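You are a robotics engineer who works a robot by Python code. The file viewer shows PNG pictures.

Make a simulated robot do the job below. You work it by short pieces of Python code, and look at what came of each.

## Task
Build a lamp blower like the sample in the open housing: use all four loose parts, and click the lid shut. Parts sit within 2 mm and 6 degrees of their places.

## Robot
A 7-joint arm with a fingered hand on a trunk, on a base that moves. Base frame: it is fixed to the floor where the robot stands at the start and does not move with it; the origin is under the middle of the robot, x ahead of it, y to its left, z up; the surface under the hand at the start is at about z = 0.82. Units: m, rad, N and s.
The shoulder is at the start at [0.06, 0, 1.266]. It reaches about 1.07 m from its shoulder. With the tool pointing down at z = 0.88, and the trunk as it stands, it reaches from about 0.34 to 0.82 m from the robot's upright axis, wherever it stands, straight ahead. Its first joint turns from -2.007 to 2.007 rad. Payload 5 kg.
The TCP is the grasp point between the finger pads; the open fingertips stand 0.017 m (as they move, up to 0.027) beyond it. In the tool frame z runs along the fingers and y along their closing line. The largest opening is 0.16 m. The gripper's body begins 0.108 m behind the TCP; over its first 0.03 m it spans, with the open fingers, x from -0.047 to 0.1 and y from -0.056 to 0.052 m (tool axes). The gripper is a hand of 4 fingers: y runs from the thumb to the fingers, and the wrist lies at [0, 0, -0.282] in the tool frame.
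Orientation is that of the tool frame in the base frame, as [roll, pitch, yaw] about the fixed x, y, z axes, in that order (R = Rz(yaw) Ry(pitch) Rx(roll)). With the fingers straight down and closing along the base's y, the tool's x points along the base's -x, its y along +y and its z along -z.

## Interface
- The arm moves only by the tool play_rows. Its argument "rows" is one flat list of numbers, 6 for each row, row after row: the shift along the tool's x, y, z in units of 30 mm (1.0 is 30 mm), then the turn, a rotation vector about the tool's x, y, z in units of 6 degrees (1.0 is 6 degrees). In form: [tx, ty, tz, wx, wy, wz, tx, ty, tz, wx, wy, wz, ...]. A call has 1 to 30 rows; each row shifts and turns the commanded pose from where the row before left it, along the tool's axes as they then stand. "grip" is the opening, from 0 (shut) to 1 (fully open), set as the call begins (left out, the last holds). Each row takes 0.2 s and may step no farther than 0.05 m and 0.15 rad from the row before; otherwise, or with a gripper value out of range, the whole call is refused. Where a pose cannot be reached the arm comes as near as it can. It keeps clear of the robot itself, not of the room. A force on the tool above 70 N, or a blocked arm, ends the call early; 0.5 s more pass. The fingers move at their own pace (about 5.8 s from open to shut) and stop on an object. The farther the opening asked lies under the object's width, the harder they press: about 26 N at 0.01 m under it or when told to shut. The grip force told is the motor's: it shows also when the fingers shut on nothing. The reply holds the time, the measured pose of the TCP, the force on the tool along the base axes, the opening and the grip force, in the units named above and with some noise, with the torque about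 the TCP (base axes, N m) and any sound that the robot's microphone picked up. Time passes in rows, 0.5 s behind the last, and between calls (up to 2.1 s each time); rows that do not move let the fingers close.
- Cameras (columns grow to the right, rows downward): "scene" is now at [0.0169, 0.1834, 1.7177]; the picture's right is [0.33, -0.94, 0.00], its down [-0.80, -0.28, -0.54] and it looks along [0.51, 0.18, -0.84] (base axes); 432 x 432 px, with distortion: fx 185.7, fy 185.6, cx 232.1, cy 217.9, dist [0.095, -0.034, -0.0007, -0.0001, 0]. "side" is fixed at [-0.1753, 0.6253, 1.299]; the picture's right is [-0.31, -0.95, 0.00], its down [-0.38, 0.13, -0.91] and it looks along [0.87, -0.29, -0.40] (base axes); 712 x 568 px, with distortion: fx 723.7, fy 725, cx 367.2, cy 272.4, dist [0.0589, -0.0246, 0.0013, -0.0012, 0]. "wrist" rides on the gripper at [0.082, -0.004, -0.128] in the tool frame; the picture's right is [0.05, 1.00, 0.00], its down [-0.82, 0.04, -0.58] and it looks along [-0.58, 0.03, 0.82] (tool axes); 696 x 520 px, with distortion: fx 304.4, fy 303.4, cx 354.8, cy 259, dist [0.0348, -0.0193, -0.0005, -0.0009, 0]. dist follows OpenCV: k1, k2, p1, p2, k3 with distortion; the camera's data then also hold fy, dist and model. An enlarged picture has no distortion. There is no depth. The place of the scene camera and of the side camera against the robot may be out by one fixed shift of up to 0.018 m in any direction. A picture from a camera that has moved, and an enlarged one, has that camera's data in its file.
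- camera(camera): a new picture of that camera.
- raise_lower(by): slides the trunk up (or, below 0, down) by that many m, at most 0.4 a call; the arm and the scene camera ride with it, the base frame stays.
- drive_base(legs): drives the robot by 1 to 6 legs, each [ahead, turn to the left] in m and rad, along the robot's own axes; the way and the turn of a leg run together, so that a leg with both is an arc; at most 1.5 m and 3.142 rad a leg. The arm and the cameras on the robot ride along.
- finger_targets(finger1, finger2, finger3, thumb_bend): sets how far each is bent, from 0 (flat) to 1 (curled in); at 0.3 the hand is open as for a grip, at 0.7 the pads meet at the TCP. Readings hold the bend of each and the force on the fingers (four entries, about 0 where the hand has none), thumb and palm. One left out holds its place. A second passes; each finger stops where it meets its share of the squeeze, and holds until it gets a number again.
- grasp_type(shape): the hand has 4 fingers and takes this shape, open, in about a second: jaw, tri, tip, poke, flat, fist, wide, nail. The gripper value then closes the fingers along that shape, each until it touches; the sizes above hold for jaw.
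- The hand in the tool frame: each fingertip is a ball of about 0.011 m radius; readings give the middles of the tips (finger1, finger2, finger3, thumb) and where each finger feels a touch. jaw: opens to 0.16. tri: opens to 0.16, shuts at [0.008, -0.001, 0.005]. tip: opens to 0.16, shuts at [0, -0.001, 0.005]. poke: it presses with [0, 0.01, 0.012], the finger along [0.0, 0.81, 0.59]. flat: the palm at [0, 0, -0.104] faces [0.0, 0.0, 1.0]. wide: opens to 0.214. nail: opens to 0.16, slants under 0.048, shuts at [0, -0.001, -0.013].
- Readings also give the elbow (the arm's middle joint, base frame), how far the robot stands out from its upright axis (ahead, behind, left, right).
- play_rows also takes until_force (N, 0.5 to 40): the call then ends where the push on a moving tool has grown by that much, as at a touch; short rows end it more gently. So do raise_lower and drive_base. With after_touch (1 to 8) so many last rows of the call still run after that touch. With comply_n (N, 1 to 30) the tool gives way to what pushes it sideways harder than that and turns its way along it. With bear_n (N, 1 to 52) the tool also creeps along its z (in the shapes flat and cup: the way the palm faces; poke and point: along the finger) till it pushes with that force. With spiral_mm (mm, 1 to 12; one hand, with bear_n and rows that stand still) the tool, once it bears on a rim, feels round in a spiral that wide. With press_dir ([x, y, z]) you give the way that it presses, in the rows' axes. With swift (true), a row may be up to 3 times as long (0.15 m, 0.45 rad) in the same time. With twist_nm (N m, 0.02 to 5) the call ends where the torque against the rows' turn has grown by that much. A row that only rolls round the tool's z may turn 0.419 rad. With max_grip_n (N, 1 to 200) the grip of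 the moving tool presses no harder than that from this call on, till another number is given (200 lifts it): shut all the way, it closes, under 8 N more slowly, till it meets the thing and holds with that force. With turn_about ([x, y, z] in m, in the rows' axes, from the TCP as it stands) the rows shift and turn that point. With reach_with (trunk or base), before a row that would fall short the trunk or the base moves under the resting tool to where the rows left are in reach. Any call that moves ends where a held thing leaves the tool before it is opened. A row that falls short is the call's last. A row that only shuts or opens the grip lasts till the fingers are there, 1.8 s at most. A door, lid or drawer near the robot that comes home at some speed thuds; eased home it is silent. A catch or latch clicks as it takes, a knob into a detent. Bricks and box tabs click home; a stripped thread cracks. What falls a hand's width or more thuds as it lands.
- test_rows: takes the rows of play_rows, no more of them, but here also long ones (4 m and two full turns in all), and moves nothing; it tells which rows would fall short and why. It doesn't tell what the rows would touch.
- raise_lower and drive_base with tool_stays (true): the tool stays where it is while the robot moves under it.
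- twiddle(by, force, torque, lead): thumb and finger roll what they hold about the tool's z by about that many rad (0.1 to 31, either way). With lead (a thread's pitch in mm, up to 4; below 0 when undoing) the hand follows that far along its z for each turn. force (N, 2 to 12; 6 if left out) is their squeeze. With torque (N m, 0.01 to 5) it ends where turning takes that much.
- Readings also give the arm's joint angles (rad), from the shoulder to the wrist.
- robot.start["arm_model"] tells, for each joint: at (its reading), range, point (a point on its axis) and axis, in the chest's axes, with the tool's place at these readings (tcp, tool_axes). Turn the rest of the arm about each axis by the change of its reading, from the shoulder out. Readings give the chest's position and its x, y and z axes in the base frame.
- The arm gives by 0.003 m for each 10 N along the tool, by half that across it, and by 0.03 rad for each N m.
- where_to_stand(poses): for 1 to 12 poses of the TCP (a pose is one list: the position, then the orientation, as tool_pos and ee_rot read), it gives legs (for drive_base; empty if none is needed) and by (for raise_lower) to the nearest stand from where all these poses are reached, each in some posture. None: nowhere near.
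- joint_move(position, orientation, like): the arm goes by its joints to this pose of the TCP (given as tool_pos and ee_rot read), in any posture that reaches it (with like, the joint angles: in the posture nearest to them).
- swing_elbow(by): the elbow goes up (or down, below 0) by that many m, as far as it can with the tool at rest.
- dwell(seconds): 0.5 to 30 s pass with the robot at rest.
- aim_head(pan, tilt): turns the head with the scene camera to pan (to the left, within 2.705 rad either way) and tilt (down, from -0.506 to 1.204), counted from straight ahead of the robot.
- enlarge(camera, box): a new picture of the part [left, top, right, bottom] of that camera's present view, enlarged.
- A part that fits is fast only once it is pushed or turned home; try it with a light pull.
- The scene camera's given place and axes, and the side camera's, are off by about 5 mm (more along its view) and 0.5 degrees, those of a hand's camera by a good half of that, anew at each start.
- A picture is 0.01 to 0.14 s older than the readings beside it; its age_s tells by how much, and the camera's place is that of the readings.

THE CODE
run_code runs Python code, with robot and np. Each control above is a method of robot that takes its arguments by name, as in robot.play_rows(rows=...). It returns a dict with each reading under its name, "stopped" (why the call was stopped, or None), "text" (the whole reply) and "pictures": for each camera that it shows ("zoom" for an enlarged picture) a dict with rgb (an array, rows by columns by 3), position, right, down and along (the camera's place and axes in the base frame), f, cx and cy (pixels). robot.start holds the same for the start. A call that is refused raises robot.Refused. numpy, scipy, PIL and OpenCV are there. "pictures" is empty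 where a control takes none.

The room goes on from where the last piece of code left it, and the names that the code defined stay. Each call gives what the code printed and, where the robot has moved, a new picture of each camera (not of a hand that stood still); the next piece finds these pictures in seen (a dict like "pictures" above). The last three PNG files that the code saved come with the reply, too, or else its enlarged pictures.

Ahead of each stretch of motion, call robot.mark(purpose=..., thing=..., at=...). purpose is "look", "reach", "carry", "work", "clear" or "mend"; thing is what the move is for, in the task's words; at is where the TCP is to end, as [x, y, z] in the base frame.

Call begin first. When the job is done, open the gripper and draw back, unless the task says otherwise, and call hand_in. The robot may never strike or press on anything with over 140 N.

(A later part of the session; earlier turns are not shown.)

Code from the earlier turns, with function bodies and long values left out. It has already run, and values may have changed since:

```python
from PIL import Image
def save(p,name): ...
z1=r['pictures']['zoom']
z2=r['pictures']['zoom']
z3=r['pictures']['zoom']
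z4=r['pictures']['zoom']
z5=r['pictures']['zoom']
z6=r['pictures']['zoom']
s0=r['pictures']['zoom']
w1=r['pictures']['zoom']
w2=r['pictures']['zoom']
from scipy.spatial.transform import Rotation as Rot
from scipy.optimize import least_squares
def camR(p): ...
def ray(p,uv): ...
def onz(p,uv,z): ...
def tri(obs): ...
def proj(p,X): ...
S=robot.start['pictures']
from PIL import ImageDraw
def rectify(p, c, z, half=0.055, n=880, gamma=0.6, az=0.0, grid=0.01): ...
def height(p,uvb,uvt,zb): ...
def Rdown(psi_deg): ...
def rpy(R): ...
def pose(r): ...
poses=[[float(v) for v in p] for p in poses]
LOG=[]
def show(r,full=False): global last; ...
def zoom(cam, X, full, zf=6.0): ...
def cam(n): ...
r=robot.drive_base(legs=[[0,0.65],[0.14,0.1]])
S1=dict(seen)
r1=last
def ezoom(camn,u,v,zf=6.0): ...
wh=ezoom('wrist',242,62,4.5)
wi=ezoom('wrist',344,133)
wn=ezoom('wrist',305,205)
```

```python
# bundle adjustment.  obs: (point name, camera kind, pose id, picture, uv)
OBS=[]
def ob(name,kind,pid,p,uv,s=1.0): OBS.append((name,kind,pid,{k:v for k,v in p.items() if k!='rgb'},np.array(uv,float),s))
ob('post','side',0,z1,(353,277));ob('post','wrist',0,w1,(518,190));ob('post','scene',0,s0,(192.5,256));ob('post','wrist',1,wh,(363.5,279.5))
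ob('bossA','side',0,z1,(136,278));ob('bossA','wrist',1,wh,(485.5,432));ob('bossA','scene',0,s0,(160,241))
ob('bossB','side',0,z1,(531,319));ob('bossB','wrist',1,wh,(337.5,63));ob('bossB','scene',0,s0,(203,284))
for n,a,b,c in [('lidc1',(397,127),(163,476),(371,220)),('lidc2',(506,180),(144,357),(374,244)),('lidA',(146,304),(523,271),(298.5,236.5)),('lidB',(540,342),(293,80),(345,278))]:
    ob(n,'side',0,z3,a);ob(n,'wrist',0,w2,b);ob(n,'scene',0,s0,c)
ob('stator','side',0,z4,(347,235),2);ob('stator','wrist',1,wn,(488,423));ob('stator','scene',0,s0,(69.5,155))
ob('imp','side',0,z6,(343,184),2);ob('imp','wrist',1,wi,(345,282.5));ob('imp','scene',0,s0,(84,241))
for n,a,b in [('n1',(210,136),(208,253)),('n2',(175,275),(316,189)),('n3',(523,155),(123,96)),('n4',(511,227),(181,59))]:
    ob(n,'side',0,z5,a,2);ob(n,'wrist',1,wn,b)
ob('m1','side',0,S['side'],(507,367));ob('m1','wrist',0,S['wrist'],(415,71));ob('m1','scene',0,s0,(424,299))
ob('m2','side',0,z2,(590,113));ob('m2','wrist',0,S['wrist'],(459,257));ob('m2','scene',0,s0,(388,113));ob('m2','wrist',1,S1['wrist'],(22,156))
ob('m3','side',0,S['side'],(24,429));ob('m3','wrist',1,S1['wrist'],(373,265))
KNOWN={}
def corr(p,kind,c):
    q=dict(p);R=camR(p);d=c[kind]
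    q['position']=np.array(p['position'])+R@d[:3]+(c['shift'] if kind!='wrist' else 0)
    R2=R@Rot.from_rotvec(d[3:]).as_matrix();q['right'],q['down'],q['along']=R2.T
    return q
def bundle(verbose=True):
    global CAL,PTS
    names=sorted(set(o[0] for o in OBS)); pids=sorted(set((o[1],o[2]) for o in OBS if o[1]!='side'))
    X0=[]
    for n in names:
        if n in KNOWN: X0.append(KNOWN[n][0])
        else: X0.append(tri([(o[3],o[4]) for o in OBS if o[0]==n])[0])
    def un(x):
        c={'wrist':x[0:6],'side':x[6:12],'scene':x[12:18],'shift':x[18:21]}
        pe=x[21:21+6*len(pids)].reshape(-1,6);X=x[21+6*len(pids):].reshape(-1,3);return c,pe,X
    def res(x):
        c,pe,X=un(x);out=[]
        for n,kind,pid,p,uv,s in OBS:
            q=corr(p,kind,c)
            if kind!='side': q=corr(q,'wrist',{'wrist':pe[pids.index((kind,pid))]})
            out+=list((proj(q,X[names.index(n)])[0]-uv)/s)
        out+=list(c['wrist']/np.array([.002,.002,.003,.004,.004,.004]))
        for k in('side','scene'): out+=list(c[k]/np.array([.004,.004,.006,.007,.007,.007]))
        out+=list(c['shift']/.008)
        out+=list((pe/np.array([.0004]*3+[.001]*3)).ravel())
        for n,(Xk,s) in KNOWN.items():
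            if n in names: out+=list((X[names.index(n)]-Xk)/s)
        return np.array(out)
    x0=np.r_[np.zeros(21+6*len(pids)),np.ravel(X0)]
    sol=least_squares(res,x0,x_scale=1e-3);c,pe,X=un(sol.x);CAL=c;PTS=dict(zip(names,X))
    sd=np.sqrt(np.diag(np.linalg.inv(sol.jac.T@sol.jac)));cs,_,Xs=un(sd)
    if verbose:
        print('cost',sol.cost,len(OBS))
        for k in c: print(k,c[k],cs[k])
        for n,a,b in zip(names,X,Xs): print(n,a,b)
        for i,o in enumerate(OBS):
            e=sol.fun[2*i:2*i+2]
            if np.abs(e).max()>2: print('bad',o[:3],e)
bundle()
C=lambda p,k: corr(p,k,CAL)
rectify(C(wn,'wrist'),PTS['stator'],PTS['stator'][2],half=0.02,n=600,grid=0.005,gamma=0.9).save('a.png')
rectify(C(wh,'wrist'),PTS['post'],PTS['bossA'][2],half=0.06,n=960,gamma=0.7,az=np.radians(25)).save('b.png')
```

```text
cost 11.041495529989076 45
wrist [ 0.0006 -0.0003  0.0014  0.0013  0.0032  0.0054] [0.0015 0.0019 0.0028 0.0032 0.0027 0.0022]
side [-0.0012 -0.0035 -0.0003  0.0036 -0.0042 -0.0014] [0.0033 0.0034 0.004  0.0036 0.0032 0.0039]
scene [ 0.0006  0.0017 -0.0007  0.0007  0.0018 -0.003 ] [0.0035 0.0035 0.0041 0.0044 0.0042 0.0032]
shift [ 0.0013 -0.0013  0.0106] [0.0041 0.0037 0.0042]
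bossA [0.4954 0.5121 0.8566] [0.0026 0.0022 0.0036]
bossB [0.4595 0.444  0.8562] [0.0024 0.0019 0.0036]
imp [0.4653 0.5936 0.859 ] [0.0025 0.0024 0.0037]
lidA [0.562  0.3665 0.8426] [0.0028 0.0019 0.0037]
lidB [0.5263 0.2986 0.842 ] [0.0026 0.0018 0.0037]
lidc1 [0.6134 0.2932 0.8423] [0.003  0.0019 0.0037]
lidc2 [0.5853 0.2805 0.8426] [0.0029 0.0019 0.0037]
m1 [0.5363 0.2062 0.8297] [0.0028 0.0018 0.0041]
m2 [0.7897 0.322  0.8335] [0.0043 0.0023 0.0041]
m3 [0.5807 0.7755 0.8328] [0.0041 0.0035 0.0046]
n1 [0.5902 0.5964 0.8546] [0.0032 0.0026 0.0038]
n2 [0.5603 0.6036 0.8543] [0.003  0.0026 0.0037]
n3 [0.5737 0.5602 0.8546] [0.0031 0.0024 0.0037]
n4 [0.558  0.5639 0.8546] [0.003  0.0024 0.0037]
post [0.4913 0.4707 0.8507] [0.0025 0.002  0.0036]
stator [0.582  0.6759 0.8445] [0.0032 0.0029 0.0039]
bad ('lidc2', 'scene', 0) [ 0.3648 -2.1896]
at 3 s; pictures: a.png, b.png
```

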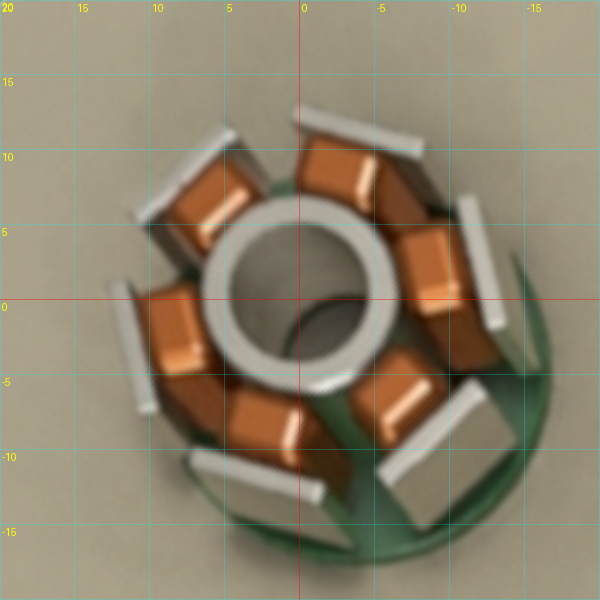

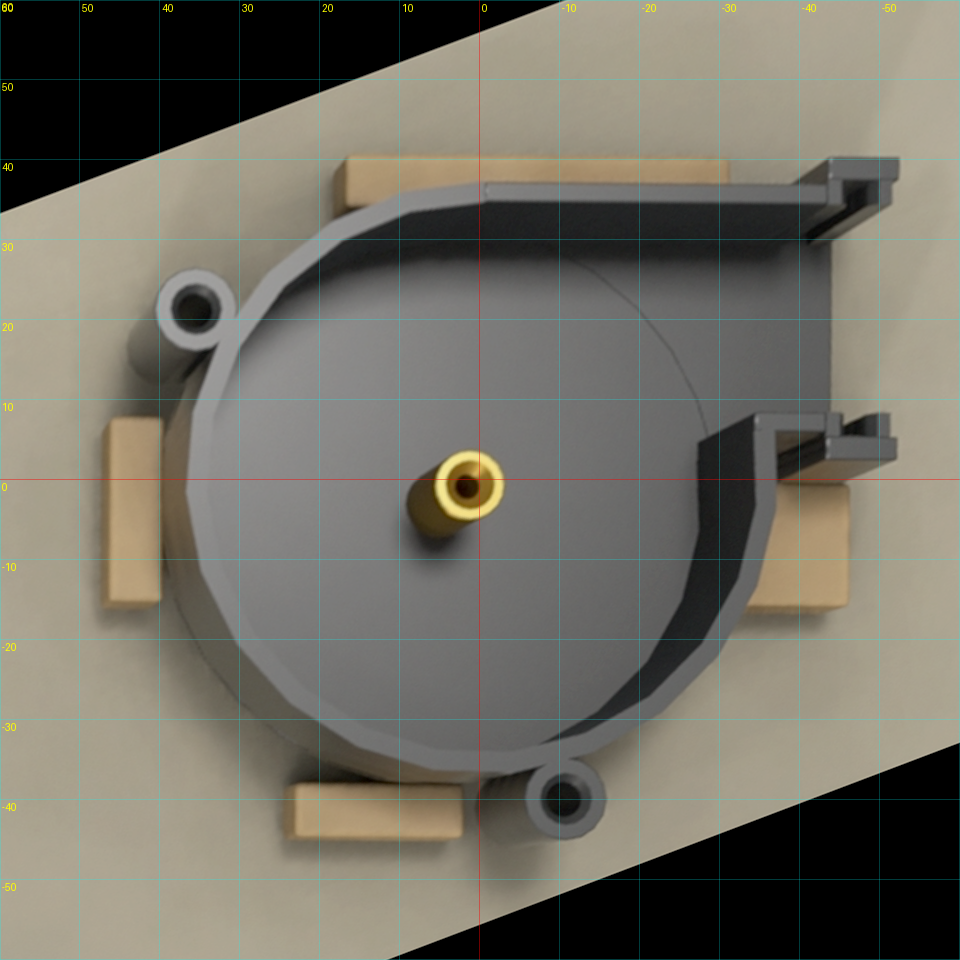

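```python
from scipy.interpolate import PchipInterpolator
def rows_of(P0,R0,poses):
    out=[];P,R=P0,R0
    for Pn,Rn in poses:
        out+=list(R.T@(Pn-P)/0.03)+list(Rot.from_matrix(R.T@Rn).as_rotvec()/np.radians(6));P,R=Pn,Rn
    return [float(v) for v in out]
def bez(ctrl,t):
    c=[np.array(x,float) for x in ctrl]
    while len(c)>1: c=[a*(1-t)+b*t for a,b in zip(c[:-1],c[1:])]
    return c[0]
def path(P0,R0,P1,R1,n,via=(),rot=(0,1)):
    ctrl=[P0,*via,P1];ts=np.linspace(0,1,200);pts=np.array([bez(ctrl,t) for t in ts])
    s=np.r_[0,np.cumsum(np.linalg.norm(np.diff(pts,axis=0),axis=1))];s=s/s[-1] if s[-1]>0 else ts
    rv=Rot.from_matrix(R0.T@R1).as_rotvec();out=[]
    for i in range(1,n+1):
        u=i/n;e=u*u*(3-2*u);a=np.clip((e-rot[0])/(rot[1]-rot[0]),0,1)
        out.append((bez(ctrl,np.interp(e,s,ts)),R0@Rot.from_rotvec(rv*a).as_matrix()))
    return out
def go(P1,R1=None,n=10,via=(),rot=(0,1),hold=0,test=False,**kw):
    global cP,cR
    P1=np.array(P1,float);R1=cR if R1 is None else R1
    rows=rows_of(cP,cR,path(cP,cR,P1,R1,n,via,rot))+[0.]*6*hold
    if test: print(robot.test_rows(rows=rows)['text']);return
    r=robot.play_rows(rows=rows,**kw);show(r)
    if r['stopped']: cP,cR=pose(r)[0],R1
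    else: cP,cR=P1,R1
    print('cmd',cP,'err',(pose(r)[0]-cP)*1000,'rot err deg',np.degrees(Rot.from_matrix(pose(r)[1]@cR.T).as_rotvec()))
    return r
robot.mark(purpose='reach',thing='stator (loose part)',at=[0.582,0.676,0.90])
r=robot.grasp_type(shape='tip');show(r)
cP=(pose(r)[0]+pose(r1)[0])/2;cR=pose(r)[1]
go([0.582,0.676,0.90],Rdown(102),n=18,via=[[0.582,0.676,1.02]],test=True)
r=go([0.582,0.676,0.90],Rdown(102),n=18,via=[[0.582,0.676,1.02]],grip=0.25)
```

```text
t: 4.0
tool_pos: [0.4502, 0.5941, 1.1167]
ee_rot: [-3.14, 0.001, -2.393]
contact_force: [0.1, -0.8, 0.9]
ft_torque: [-0.03, 0.02, -0.01]
finger_gap: 0.1598
finger_force: 0.0
shape: tip
bend: [0.07, 0.3, 0.07, 0.26]
finger forces: [0.0, 0.0, 0.0, 0.1, 0.1, 0.0]
fingertips: [[0.0298, 0.119, -0.0113], [0.0003, 0.0905, 0.0061], [-0.0297, 0.119, -0.0105], [0.0006, -0.093, 0.0046]]
joint angles: [-0.115, 0.466, 0.169, 1.733, -0.394, 1.114, -1.552]
every row is in reach
fingertips at the last pose, as now bent (base frame): [[0.528, 0.786, 0.911], [0.563, 0.764, 0.894], [0.586, 0.799, 0.91], [0.601, 0.585, 0.895]]
t: 8.0
tool_pos: [0.5815, 0.6751, 0.8995]
ee_rot: [3.141, -0.003, -2.932]
contact_force: [0.5, 0.8, -0.6]
ft_torque: [-0.02, -0.01, 0.04]
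finger_gap: 0.0407
finger_force: 0.0
shape: tip
bend: [0.02, 0.6, 0.02, 0.6]
finger forces: [0.1, 0.0, 0.0, 0.1, 0.1, 0.0]
fingertips: [[0.0296, 0.1224, -0.0126], [-0.0005, 0.0295, 0.0061], [-0.0304, 0.1221, -0.0127], [-0.0003, -0.0334, 0.0041]]
joint angles: [-0.134, 1.122, 0.035, 1.134, -0.316, 1.038, -1.136]
joints allow a turn about the tool's z of: [4.887, -2.094]
cmd [0.582 0.676 0.9  ] err [-0.5 -0.9 -0.5] rot err deg [-0.0025  0.1752  0.0087]
at 8 s; pictures: scene, wrist, side
```

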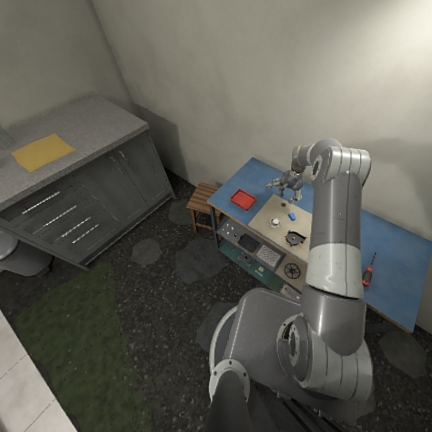

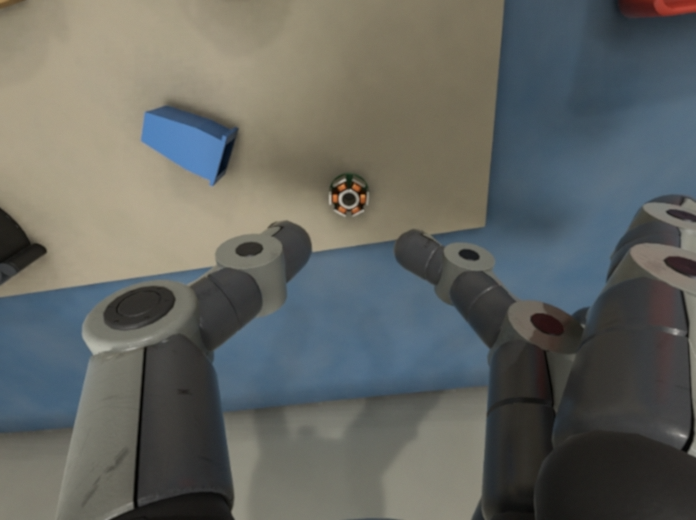

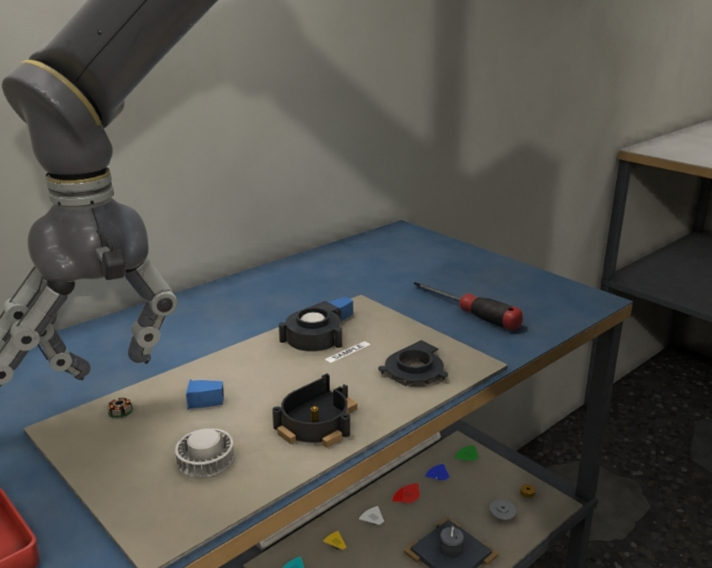

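```python
S2=dict(seen); r2=last
a2=ezoom('side',105,355,4.0); b2=ezoom('wrist',352,235,3.5); c2=ezoom('wrist',349,197,6); n2=ezoom('wrist',190,143,5)
save(a2,'a.png');save(b2,'b.png');save(n2,'c.png')
```

```text
at 8 s; pictures: a.png, b.png, c.png
```

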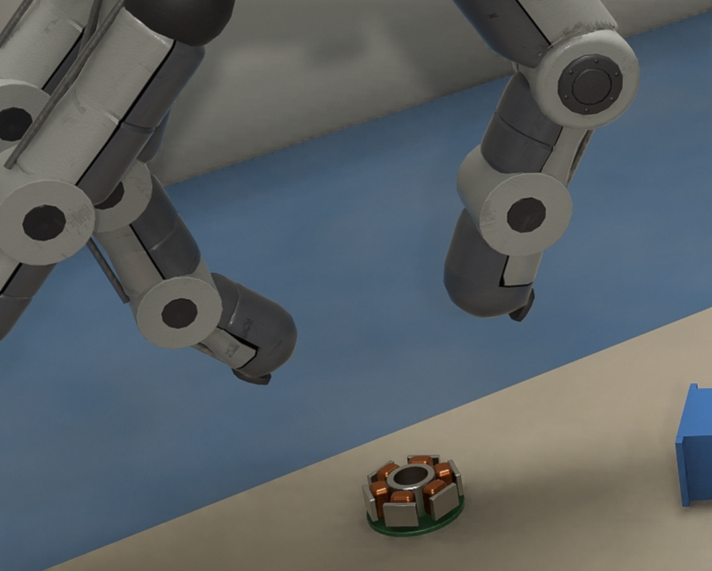

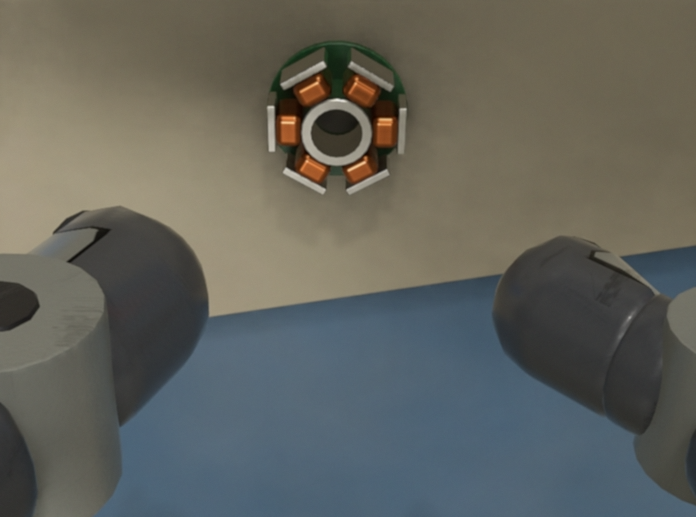

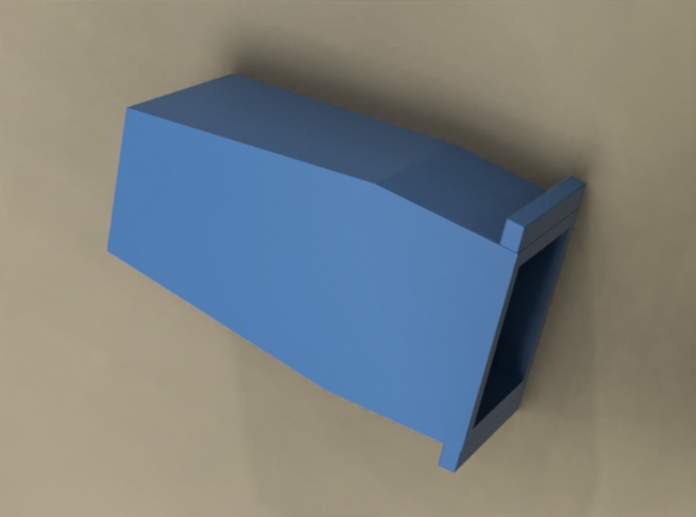

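```python
from scipy.ndimage import map_coordinates, gaussian_filter
def snap(p,uv,nrm,w=5,sig=0.8,sign=0):
    im=gaussian_filter(np.sqrt(p['rgb'].astype(float)*255),(sig,sig,0));ts=np.arange(-w,w+.01,0.25);out=[];st=[]
    for a,n in zip(uv,nrm):
        xy=a+ts[:,None]*n
        pr=np.stack([map_coordinates(im[...,c],[xy[:,1],xy[:,0]],order=1,mode='nearest') for c in range(3)],1)
        g=gaussian_filter(np.gradient(pr,axis=0),(2,0));m=np.linalg.norm(g,axis=1) if sign==0 else sign*g.sum(1)
        i=np.argmax(m);out.append(xy[i]);st.append(m[i]*4 if 0<i<len(ts)-1 else 0)
    return np.array(out),np.array(st)
def circ(c,r,ang,n=(0,0,1)):
    n=np.array(n,float);n/=np.linalg.norm(n);ex=np.array([1.,0,0])-n*n[0];ex/=np.linalg.norm(ex);ey=np.cross(n,ex)
    a=np.radians(ang);return np.array(c)+r*(np.cos(a)[:,None]*ex+np.sin(a)[:,None]*ey)
def sph(p,c,r,ang):
    d=np.array(c)-p['position'];L=np.linalg.norm(d);d/=L;ex=np.array(p['right'])-d*np.dot(d,p['right']);ex/=np.linalg.norm(ex);ey=np.cross(d,ex)
    a=np.radians(ang);rr=r/np.sqrt(1-r*r/L/L);return np.array(c)+rr*(np.cos(a)[:,None]*ex+np.sin(a)[:,None]*ey)
def uvn(p,fn,ang):
    a=proj(p,fn(ang));t=proj(p,fn(ang+0.1))-a;t/=np.linalg.norm(t,axis=1)[:,None];return a,np.c_[t[:,1],-t[:,0]]
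def draw(p,curves=(),pts=(),name='a.png',box=None,k=1.5,gamma=0.8):
    im=(255*(p['rgb']/255.)**gamma).astype(np.uint8);I=Image.fromarray(im)
    box=box or (0,0,I.width,I.height);I=I.crop(box);I=I.resize((int(I.width*k),int(I.height*k)),Image.BICUBIC);d=ImageDraw.Draw(I)
    T=lambda uv:[((u-box[0]+.5)*k-.5,(v-box[1]+.5)*k-.5) for u,v in uv]
    for c in curves:
        for x,y in T(c): d.point((round(x),round(y)),fill=(0,255,0))
    for c in pts:
        for x,y in T(c): d.ellipse((x-1,y-1,x+1,y+1),fill=(255,0,0))
    if name: I.save(name)
    return I
def fit_ball(p,uv0,rpx,ang,w=8):
    # direction and angular radius of a ball from its outline
    o,d=ray(p,uv0);x=np.array([*uv0,rpx/p['f']],float)
    for w_ in (w,4,3):
        f=lambda x:(lambda a:sph(p,o+ray(p,x[:2])[1],x[2],a))
        a,n=uvn(p,f(x),ang);e,s=snap(p,a,n,w_)
        sol=least_squares(lambda x:((uvn(p,f(x),ang)[0]-e)*n).sum(1)*(s>1),x,loss='soft_l1',f_scale=.5,x_scale=[1,1,1e-3]);x=sol.x
    return x,e,proj(p,f(x)(np.arange(0,360,2.)))
P2,R2=pose(r2)
fb=P2+R2@[0,0.0295,0.0061];tb=P2+R2@[0,-0.0334,0.0041]
A=[fit_ball(b2,(566,309),72,np.arange(125,262,4.)),fit_ball(b2,(122,293),84,np.arange(-80,40,4.)),fit_ball(a2,(260,337),36,np.arange(-50,65,5.)),fit_ball(a2,(488,273),42,np.arange(80,200,5.))]
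for x,c,p in zip(A,(fb,tb,fb,tb),(C(b2,'wrist'),)*2+(C(a2,'side'),)*2):
    print(x[0],'pred',proj(p,c),'radius',x[0][2]*np.linalg.norm(c-p['position']))
draw(b2,[A[0][2],A[1][2]],[A[0][1],A[1][1]],'a.png');draw(a2,[A[2][2],A[3][2]],[A[2][1],A[3][1]],'b.png',box=(100,150,600,550),k=2)
save(c2,'c.png')
```

```text
[566.9908 311.3557   0.0675] pred [[547.5184 282.0004]] radius 0.010663936497983851
[117.3717 300.3907   0.082 ] pred [[111.3829 272.666 ]] radius 0.012780031879399498
[257.1748 336.674    0.0115] pred [[278.9066 354.5613]] radius 0.009923528251707298
[488.3215 273.2379   0.0139] pred [[510.4838 289.663 ]] radius 0.012077628094479535
at 8 s; pictures: a.png, b.png, c.png
```

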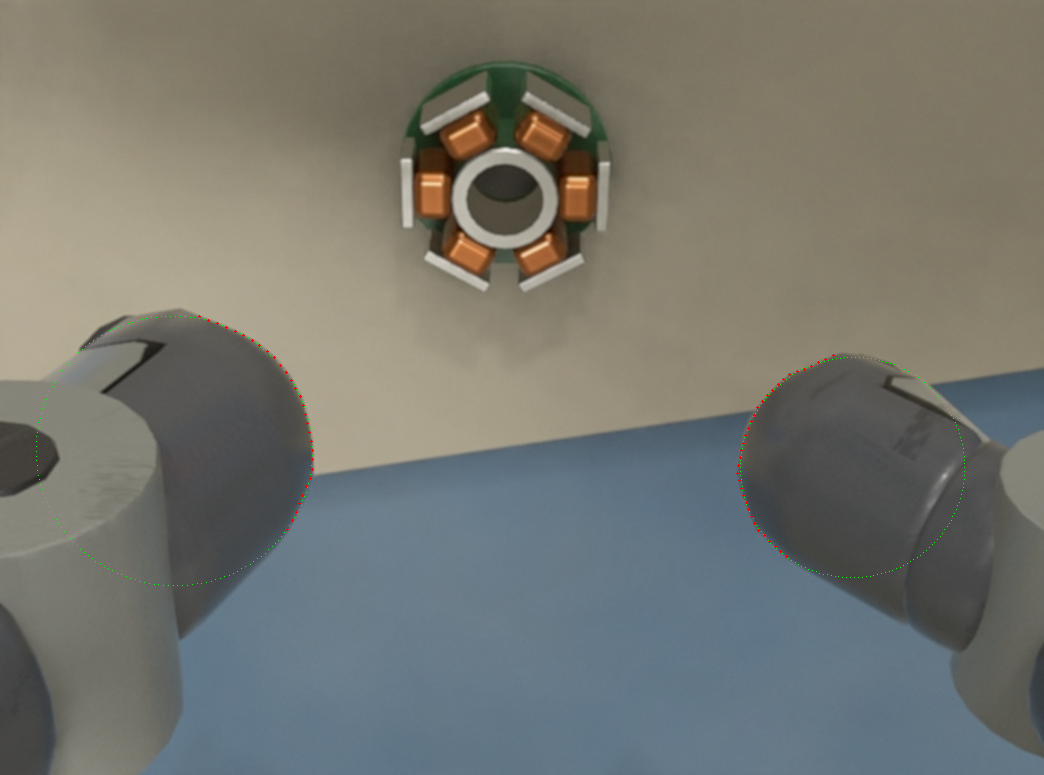

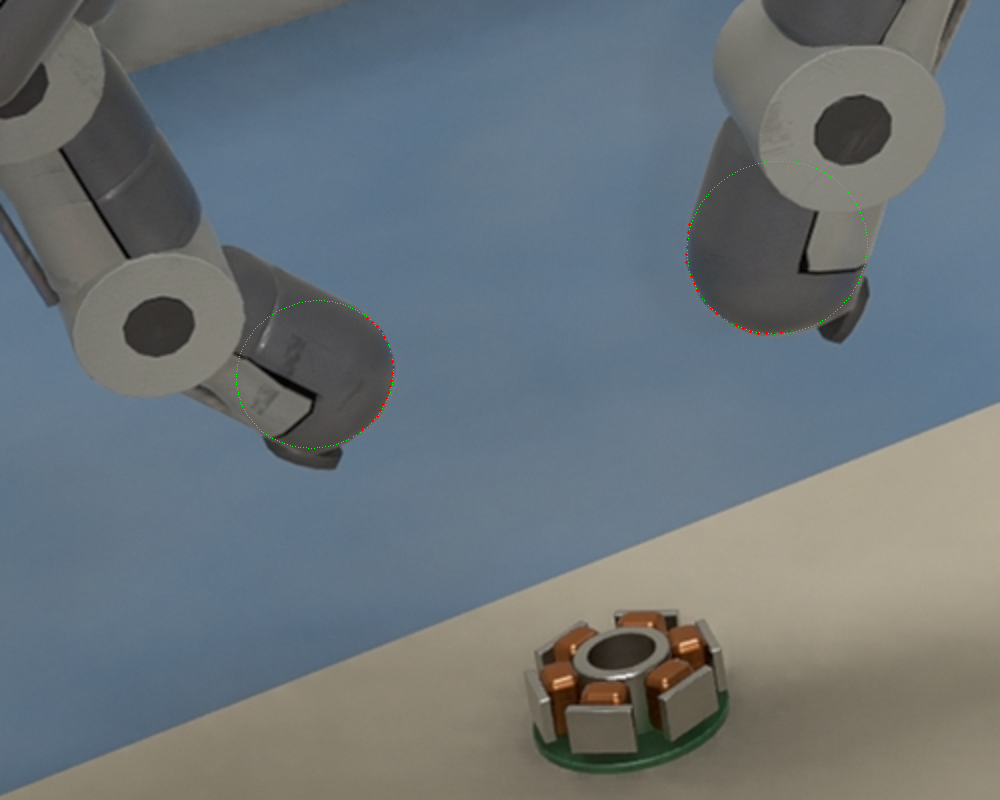

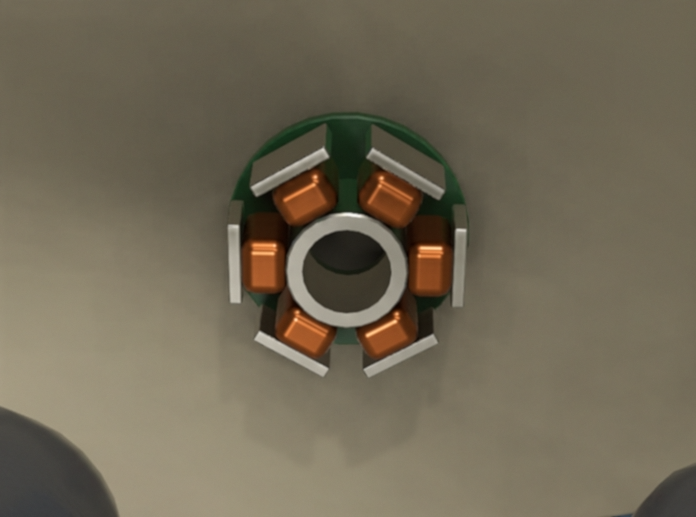

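```python
def fit_circ(p,c0,r0,ang=np.arange(0,360,6.),ws=(6,3,2),sign=0,thr=1.0,n=(0,0,1),fixr=False):
    x=np.array([c0[0],c0[1],r0]);z=c0[2]
    f=lambda x:(lambda a:circ([x[0],x[1],z],r0 if fixr else x[2],a,n))
    for w_ in ws:
        a,nn=uvn(p,f(x),ang);e,s=snap(p,a,nn,w_,sign=sign)
        sol=least_squares(lambda x:((uvn(p,f(x),ang)[0]-e)*nn).sum(1)*(s>thr),x,loss='cauchy',f_scale=.7,x_scale=1e-3);x=sol.x
    c=np.array([x[0],x[1],z]);return dict(c=c,r=x[2],uv=proj(p,c)[0],e=e[s>thr],curve=proj(p,f(x)(np.arange(0,360,1.))),rms=np.median(np.abs(sol.fun)))
def rm(name,kind,pid): OBS[:]=[o for o in OBS if o[:3]!=(name,kind,pid)]
zs=PTS['stator'][2]
for p,k,pid,uv in [(c2,'wrist',2,(347,270)),(wn,'wrist',1,(488,423)),(z4,'side',0,(347,235))]:
    q=C(p,k);f=fit_circ(q,onz(q,uv,zs),0.0046);print(f['c'],f['r'],f['uv'],f['rms']);rm('stator',k,pid);ob('stator',k,pid,p,f['uv'],0.7)
for n,uv in [('n1',(455,472)),('n2',(524,225)),('n3',(107,250)),('n4',(127,107))]: ob(n,'wrist',2,n2,uv,1.5)
ob('m3','wrist',2,S2['wrist'],(486,227))
ob('f2','wrist',2,b2,A[0][0][:2],2);ob('t2','wrist',2,b2,A[1][0][:2],2);ob('f2','side',0,a2,A[2][0][:2],2);ob('t2','side',0,a2,A[3][0][:2],2)
bundle()
print('tool frame',R2.T@(PTS['f2']-P2),R2.T@(PTS['t2']-P2))
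print('cam in tool',R2.T@(S2['wrist']['position']-P2), [pose(r1)[1].T@(S1['wrist']['position']-pose(r1)[0])], pose(robot.start)[1].T@(S['wrist']['position']-pose(robot.start)[0]))
print(S2['wrist']['position'],r2['pictures']['wrist']['position'] if r2['pictures'] else None,b2['position'])
```

```text
[0.5816 0.6732 0.8445] 0.004683190843478887 [346.3709 271.8525] 0.034913708429902726
[0.5825 0.676  0.8445] 0.004652579039432838 [486.9031 423.6859] 0.007189616779422356
[0.5819 0.676  0.8445] 0.004715054977422929 [345.9262 235.5945] 0.05671533887362235
cost 17.530855337372724 55
wrist [ 0.0016 -0.0008  0.0004  0.0047  0.0012  0.0044] [0.0013 0.0016 0.0023 0.0023 0.0017 0.0018]
side [-0.0009 -0.004   0.0003  0.0035 -0.0028 -0.0022] [0.0032 0.0034 0.004  0.0034 0.0026 0.0029]
scene [ 0.0002  0.002   0.0001 -0.0003  0.0019 -0.0028] [0.0035 0.0035 0.004  0.0042 0.004  0.003 ]
shift [ 0.0017 -0.0018  0.01  ] [0.0041 0.0036 0.0042]
bossA [0.4933 0.5103 0.858 ] [0.0012 0.0012 0.0026]
bossB [0.4575 0.4425 0.8577] [0.0012 0.0011 0.0026]
f2 [0.5741 0.7062 0.9004] [0.0015 0.0014 0.0028]
imp [0.4632 0.5916 0.8603] [0.0012 0.0012 0.0026]
lidA [0.5595 0.3653 0.8441] [0.0013 0.0012 0.0026]
lidB [0.524  0.2977 0.8436] [0.0012 0.0012 0.0027]
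lidc1 [0.6107 0.2922 0.8439] [0.0013 0.0013 0.0027]
lidc2 [0.5827 0.2796 0.8442] [0.0013 0.0013 0.0027]
m1 [0.5339 0.2056 0.8315] [0.0015 0.0014 0.0031]
m2 [0.7863 0.3207 0.835 ] [0.0021 0.0016 0.003 ]
m3 [0.5801 0.7737 0.8339] [0.0017 0.0017 0.0031]
n1 [0.5878 0.5943 0.8557] [0.0013 0.0013 0.0026]
n2 [0.5576 0.6014 0.8558] [0.0012 0.0013 0.0026]
n3 [0.5714 0.5583 0.8557] [0.0012 0.0013 0.0026]
n4 [0.5559 0.562  0.8556] [0.0012 0.0012 0.0026]
post [0.4892 0.469  0.8521] [0.0012 0.0011 0.0026]
stator [0.5798 0.6735 0.8455] [0.0013 0.0013 0.0027]
t2 [0.5871 0.6449 0.9021] [0.0016 0.0013 0.0028]
bad ('lidc2', 'scene', 0) [ 0.3263 -2.2072]
tool frame [ 0.0007  0.032  -0.0008] [ 0.0008 -0.0307 -0.0026]
cam in tool [ 0.0812 -0.0036 -0.127 ] [array([ 0.0801, -0.0046, -0.1291])] [ 0.0813 -0.004  -0.1285]
[0.5032 0.6547 1.0267] None [0.5032 0.6547 1.0267]
at 8 s; pictures: none, as the robot has not moved
```

```python
KNOWN['f2']=(fb,0.0006);KNOWN['t2']=(tb,0.0006)
bundle()
print('tool frame',R2.T@(PTS['f2']-P2),R2.T@(PTS['t2']-P2))
q=C(z4,'side');st=PTS['stator']
f=fit_circ(q,st-[0,0,0.011],0.0131,ang=np.arange(100,260,4.),ws=(5,3,2));print(f['c'],f['r'],f['rms'])
cur=[proj(q,circ(st-[0,0,dz],r_,np.arange(0,360,1.))) for dz,r_ in[(0,0.0046),(0,0.0065),(0.012,0.013),(0.011,0.013)]]
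a=np.radians(162);nn=np.array([np.cos(a),np.sin(a),0]);tt=np.array([-np.sin(a),np.cos(a),0])
draw(q,cur,[proj(q,np.array([st+0.012*nn+s*0.0043*tt-[0,0,dz] for s in(-1,1) for dz in(0.0015,0.009)]))],'a.png',box=(180,130,540,440),k=2.5)
for i in range(3):
    rr=robot.camera(camera='wrist');print(rr['text'],rr['pictures']['wrist']['position'])
```

```text
cost 22.370429504674977 55
wrist [-0.0005 -0.0037  0.0055  0.0075  0.0004  0.0063] [0.0006 0.0007 0.001  0.002  0.0016 0.0015]
side [-0.0012 -0.0036  0.0012  0.0018  0.0002 -0.0034] [0.0032 0.0033 0.004  0.0033 0.0022 0.0028]
scene [ 0.0005  0.0023  0.0009 -0.0023  0.0032 -0.0015] [0.0035 0.0035 0.004  0.0041 0.0039 0.0028]
shift [ 0.0031 -0.0017  0.0061] [0.004  0.0035 0.0038]
bossA [0.4939 0.5084 0.8521] [0.0007 0.0005 0.001 ]
bossB [0.458  0.4407 0.852 ] [0.0007 0.0006 0.0011]
f2 [0.5754 0.7042 0.8937] [0.0005 0.0005 0.0005]
imp [0.464  0.5897 0.8544] [0.0007 0.0005 0.0009]
lidA [0.5598 0.3632 0.8383] [0.0008 0.0006 0.0012]
lidB [0.5241 0.2957 0.838 ] [0.0008 0.0007 0.0014]
lidc1 [0.6107 0.29   0.8381] [0.0009 0.0007 0.0014]
lidc2 [0.5827 0.2774 0.8384] [0.0009 0.0007 0.0014]
m1 [0.5338 0.2036 0.826 ] [0.0012 0.001  0.0022]
m2 [0.7863 0.3181 0.8288] [0.0018 0.0009 0.0018]
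m3 [0.581  0.7715 0.8276] [0.0012 0.001  0.0016]
n1 [0.5884 0.5921 0.8496] [0.0007 0.0005 0.0008]
n2 [0.5582 0.5993 0.8497] [0.0006 0.0005 0.0008]
n3 [0.572  0.5561 0.8497] [0.0006 0.0005 0.0008]
n4 [0.5565 0.5599 0.8496] [0.0006 0.0005 0.0008]
post [0.4896 0.4671 0.8464] [0.0007 0.0006 0.0011]
stator [0.5806 0.6712 0.8392] [0.0006 0.0005 0.0008]
t2 [0.5884 0.6427 0.8954] [0.0005 0.0004 0.0005]
bad ('lidc2', 'scene', 0) [ 0.3364 -2.1913]
tool frame [-0.0001  0.0297  0.0058] [ 0.     -0.0332  0.004 ]
[0.58   0.6712 0.8282] 0.013276444805620034 0.03815098386798561
taken [0.5032 0.6547 1.0267]
taken [0.5032 0.6547 1.0267]
taken [0.5032 0.6547 1.0267]
at 8 s; pictures: a.png
```

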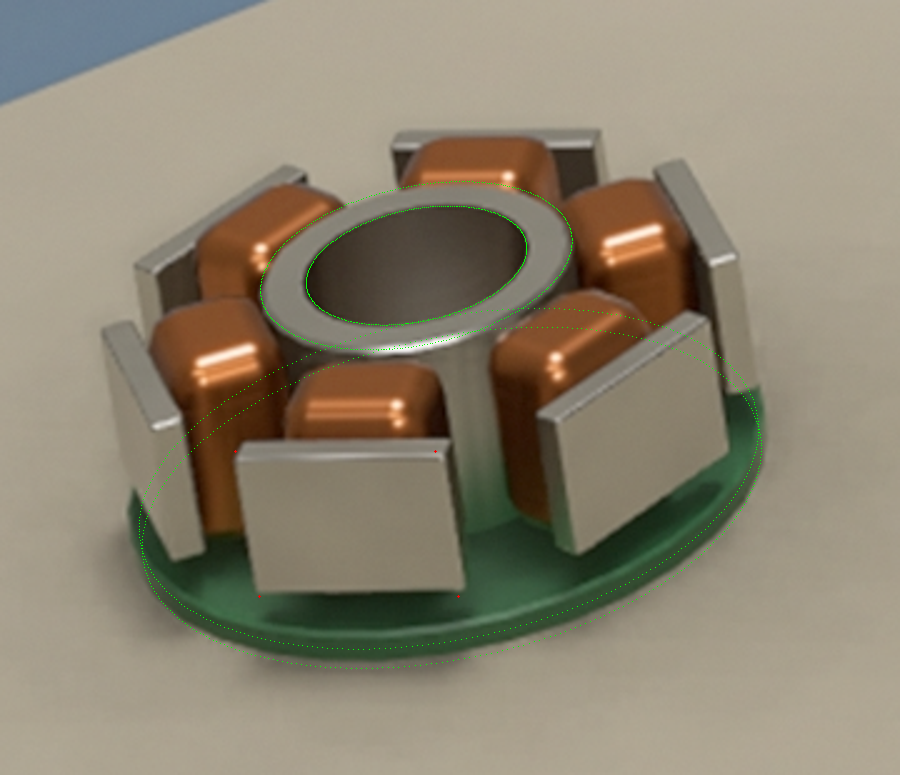

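```python
def Rt(psi,t): return Rdown(psi)@Rot.from_rotvec([-np.radians(t),0,0]).as_matrix()
cP=P2.copy()
Rg=Rt(102,3.6);st=PTS['stator'].copy()
Pg=st-Rg@np.array([0,-0.0009,0.0095]);Pg[2]=0.8474
robot.mark(purpose='reach',thing='stator (loose part)',at=[float(v) for v in Pg])
r=go(Pg,Rg,n=10,via=[[Pg[0],Pg[1],0.875]],grip=0.205,until_force=3)
r3=r;S3={n:cam(n) for n in('wrist','side')}
a3=zoom('side',st,C(S3['side'],'side'),6);b3=zoom('wrist',st,C(S3['wrist'],'wrist'),3.5);save(a3,'a.png');save(b3,'b.png')
```

```text
t: 10.9
tool_pos: [0.5813, 0.6723, 0.8475]
ee_rot: [3.086, -0.005, -2.936]
contact_force: [0.6, -0.5, -0.2]
ft_torque: [0.01, 0.0, 0.0]
finger_gap: 0.0315
finger_force: 0.0
shape: tip
bend: [0.03, 0.62, 0.03, 0.62]
finger forces: [0.1, 0.1, 0.0, 0.0, 0.0, 0.0]
fingertips: [[0.0306, 0.1234, -0.0124], [-0.0002, 0.0264, 0.007], [-0.0299, 0.1218, -0.0124], [-0.0006, -0.0289, 0.004]]
joint angles: [-0.091, 1.187, 0.073, 1.159, -0.265, 0.89, -1.126]
joints allow a turn about the tool's z of: [4.887, -2.094]
cmd [0.5805 0.6715 0.8474] err [0.7636 0.7578 0.1   ] rot err deg [-0.4649  0.1949 -0.2194]
at 11 s; pictures: scene, wrist, side, a.png, b.png
```

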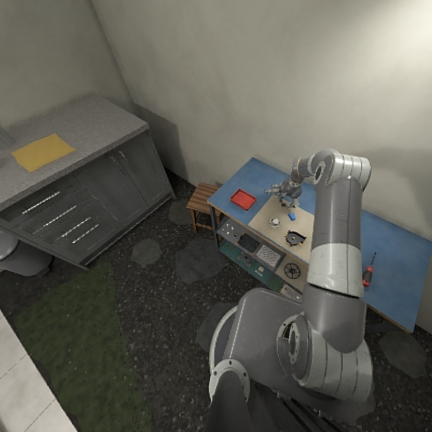

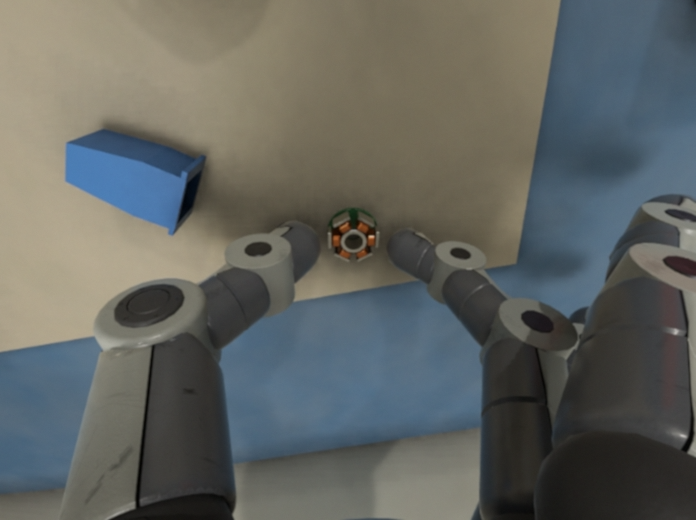

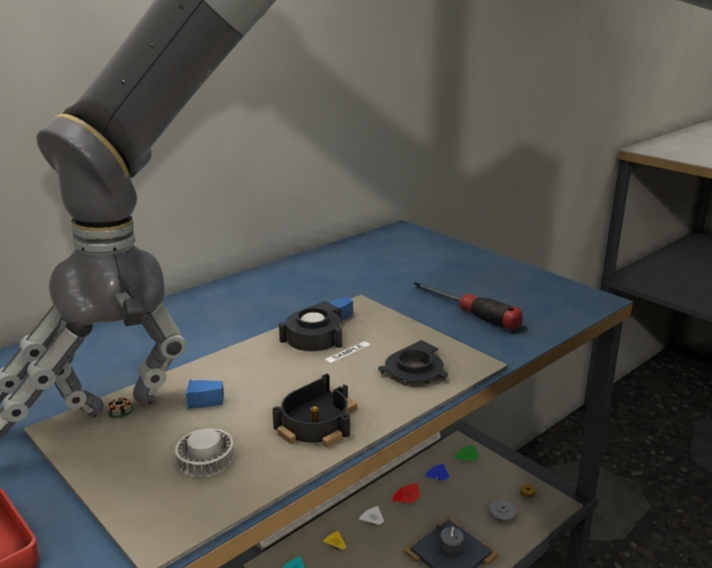

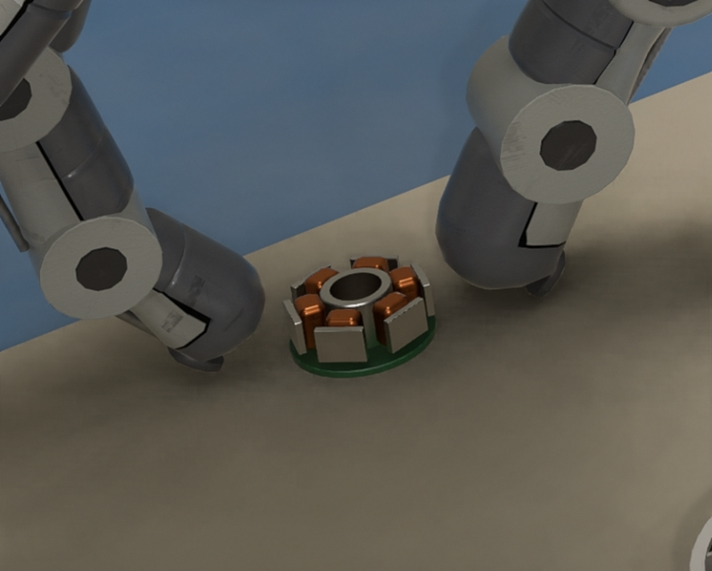

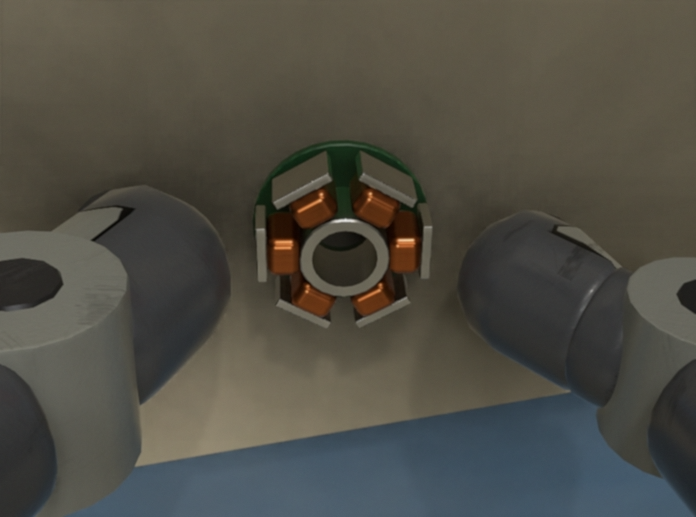

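```python
P3,R3=pose(r3)
A3=[fit_ball(b3,(531,284),72,np.arange(125,262,4.),5),fit_ball(b3,(143,275),86,np.arange(-80,40,4.),5),fit_ball(a3,(208,300),55,np.arange(-50,65,5.),5),fit_ball(a3,(498,227),62,np.arange(80,200,5.),5)]
for x in A3: print(x[0])
q=C(b3,'wrist');f=fit_circ(q,onz(q,(344,258),st[2]),0.0046,ws=(3,2));print(f['c'],f['r'],f['uv']);ob('stator','wrist',3,b3,f['uv'],0.7)
ob('f3','wrist',3,b3,A3[0][0][:2],2);ob('t3','wrist',3,b3,A3[1][0][:2],2);ob('f3','side',0,a3,A3[2][0][:2],2);ob('t3','side',0,a3,A3[3][0][:2],2)
ob('m3','wrist',3,S3['wrist'],(517,263.5))
KNOWN['f3']=(P3+R3@[0,0.0258,0.0063],0.0007);KNOWN['t3']=(P3+R3@[0,-0.0289,0.004],0.0007)
bundle(False)
for n in('f3','t3'): print(n,PTS[n],Rdown(102).T@(PTS[n]-PTS['stator'])*1000)
print(PTS['stator'],CAL)
for n,i in(('f',0),('t',1)):
    X,e=tri([(C(b3,'wrist'),A3[i][0][:2]),(C(a3,'side'),A3[i+2][0][:2])]);print(n,X,e)
print(tri([(C(b3,'wrist'),f['uv']),(C(z4,'side'),(345.93,235.6))]))
```

```text
[529.2505 283.0565   0.0659]
[139.4477 277.9514   0.083 ]
[209.7283 301.1939   0.0108]
[502.7198 224.5964   0.0138]
[0.5808 0.6707 0.8392] 0.004651625683217608 [344.3085 259.0541]
f3 [0.5761 0.6973 0.8431] [-0.8807 26.032  -4.7249]
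t3 [0.5875 0.6439 0.8423] [ -0.9002 -28.5674  -3.8994]
[0.5807 0.6716 0.8384] {'wrist': array([ 0.0001, -0.004 ,  0.0063,  0.0075, -0.    ,  0.0059]), 'side': array([-0.0012, -0.0035,  0.0012,  0.0019, -0.    , -0.0035]), 'scene': array([ 0.0004,  0.0023,  0.001 , -0.0022,  0.0032, -0.0016]), 'shift': array([ 0.003 , -0.0016,  0.0054])}
f [0.5762 0.697  0.8433] [0.0, 0.0]
t [0.5877 0.6437 0.8424] [0.3, 0.3]
(array([0.581 , 0.6715, 0.8382]), [0.2, 0.2])
at 11 s; pictures: none, as the robot has not moved
```

```python
Pg=cP+Rdown(102)@np.array([0.0009,-0.0002,0.0017])
r=go(Pg,n=2,until_force=3)
r=robot.play_rows(rows=[0.]*6*5,grip=0.0,max_grip_n=5);show(r)
r4=r;S4={n:cam(n) for n in('wrist','side')}
a4=zoom('side',st,C(S4['side'],'side'),6);b4=zoom('wrist',st,C(S4['wrist'],'wrist'),3.5);save(a4,'a.png');save(b4,'b.png')
```

```text
t: 11.8
tool_pos: [0.5807, 0.672, 0.8468]
ee_rot: [3.086, -0.003, -2.936]
contact_force: [1.1, 0.1, 2.3]
ft_torque: [-0.06, -0.05, 0.04]
finger_gap: 0.0318
finger_force: 0.0
shape: tip
bend: [0.03, 0.62, 0.03, 0.62]
finger forces: [0.0, 0.0, 0.0, 0.0, 2.0, 0.0]
fingertips: [[0.0306, 0.1234, -0.0124], [-0.0002, 0.0264, 0.007], [-0.0299, 0.1218, -0.0124], [-0.0006, -0.0289, 0.004]]
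touch: [-, -, -, [-0.0011, -0.0323, 0.0194]]
joint angles: [-0.093, 1.187, 0.073, 1.164, -0.265, 0.885, -1.122]
joints allow a turn about the tool's z of: [4.887, -2.094]
cmd [0.5797 0.6712 0.8457] err [1.0024 0.8406 1.1   ] rot err deg [-0.4413  0.0827 -0.2198]
t: 13.7
tool_pos: [0.5807, 0.6715, 0.8469]
ee_rot: [3.078, 0.001, -2.933]
contact_force: [-0.1, -0.3, 2.8]
mean force: [0.27, -0.7, 2.81]
ft_torque: [-0.03, -0.03, -0.01]
finger_gap: 0.0206
finger_force: 4.9
shape: tip
bend: [0.15, 0.66, 0.21, 0.64]
finger forces: [0.0, 4.0, 0.0, 0.1, 5.8, 0.0]
fingertips: [[0.0308, 0.1088, -0.0019], [0.0004, 0.0178, 0.0061], [-0.0299, 0.1015, 0.0007], [-0.0005, -0.0249, 0.0044]]
touch: [-, [0.0013, 0.0114, 0.0101], -, [0.0003, -0.0178, 0.0108]]
joint angles: [-0.086, 1.182, 0.079, 1.173, -0.26, 0.873, -1.124]
joints allow a turn about the tool's z of: [4.887, -2.094]
at 14 s; pictures: scene, wrist, side, a.png, b.png
```

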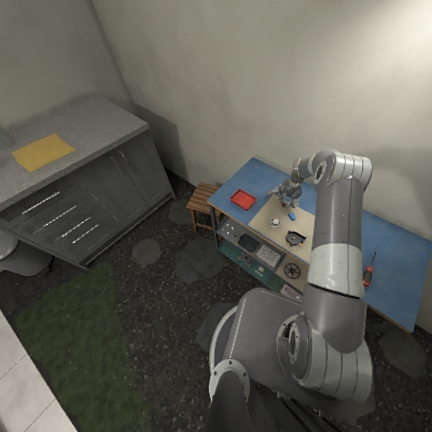

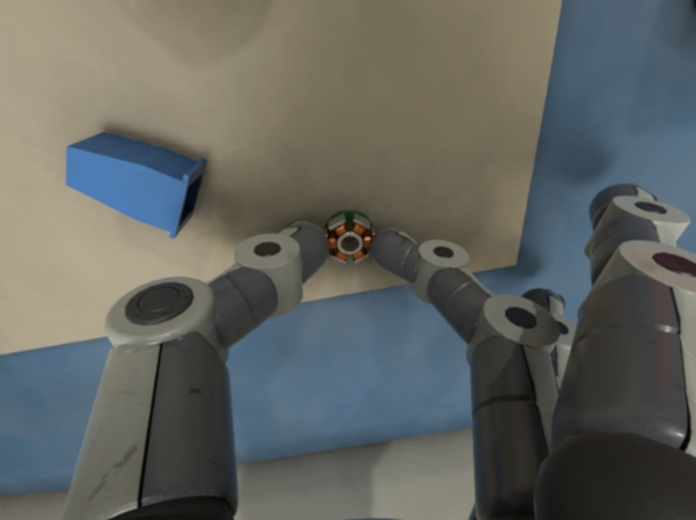

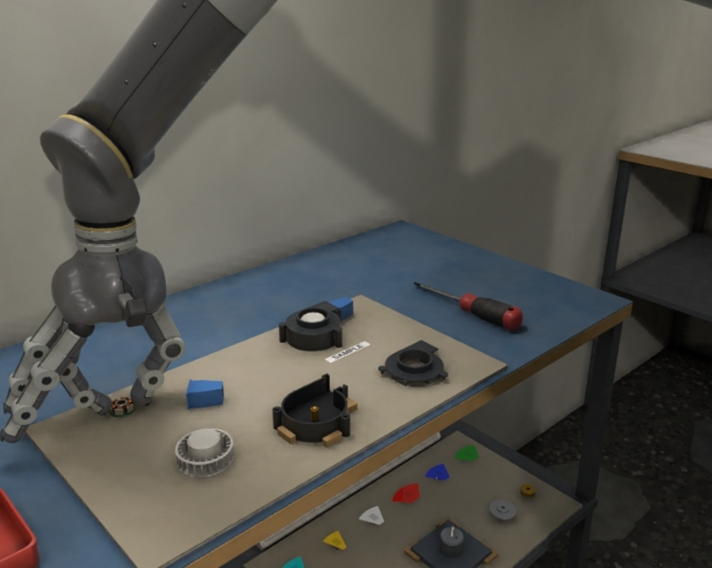

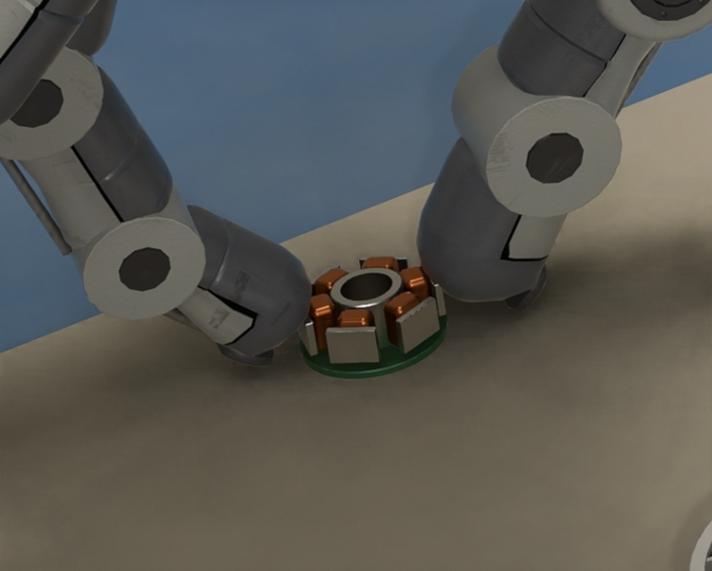

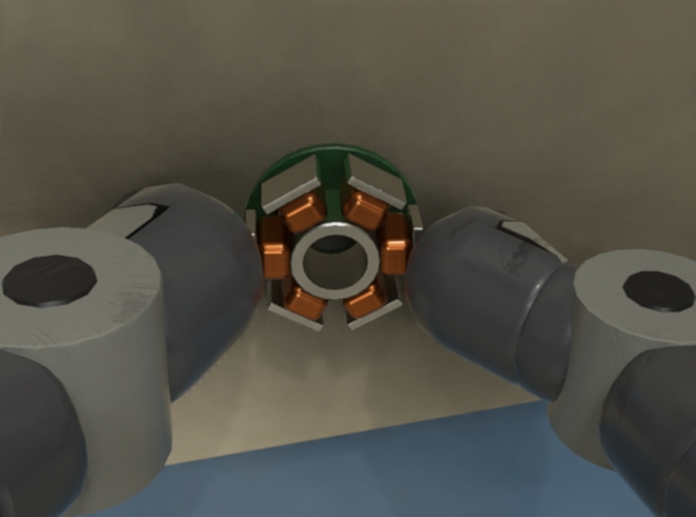

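```python
robot.mark(purpose='carry',thing='stator (loose part)',at=[0.4896,0.467,0.862])
r=go(cP+[0,0,0.045],n=7)
r5=r;S5={n:cam(n) for n in('wrist','side')}
a5=zoom('side',st+[0,0,0.044],C(S5['side'],'side'),6);b5=zoom('wrist',st+[0,0,0.044],C(S5['wrist'],'wrist'),3.5);save(a5,'a.png');save(b5,'b.png')
```

```text
t: 15.5
tool_pos: [0.5807, 0.6711, 0.8903]
ee_rot: [3.076, -0.001, -2.932]
contact_force: [-0.1, 0.3, 0.3]
ft_torque: [0.0, -0.02, 0.01]
finger_gap: 0.0159
finger_force: 4.8
shape: tip
bend: [0.18, 0.68, 0.23, 0.65]
finger forces: [0.0, 3.7, 0.0, 0.1, 3.5, 0.1]
fingertips: [[0.0304, 0.105, -0.0001], [-0.0004, 0.0155, 0.0066], [-0.0298, 0.0996, 0.0018], [0.0008, -0.0205, 0.0029]]
touch: [-, [0.0014, 0.0119, 0.0169], -, [0.0005, -0.0109, 0.0076]]
joint angles: [-0.086, 1.098, 0.08, 1.218, -0.272, 0.92, -1.134]
joints allow a turn about the tool's z of: [4.887, -2.094]
cmd [0.5797 0.6712 0.8907] err [ 1.0024 -0.0594 -0.4   ] rot err deg [0.1428 0.0889 0.0087]
at 15 s; pictures: scene, wrist, side, a.png, b.png
```

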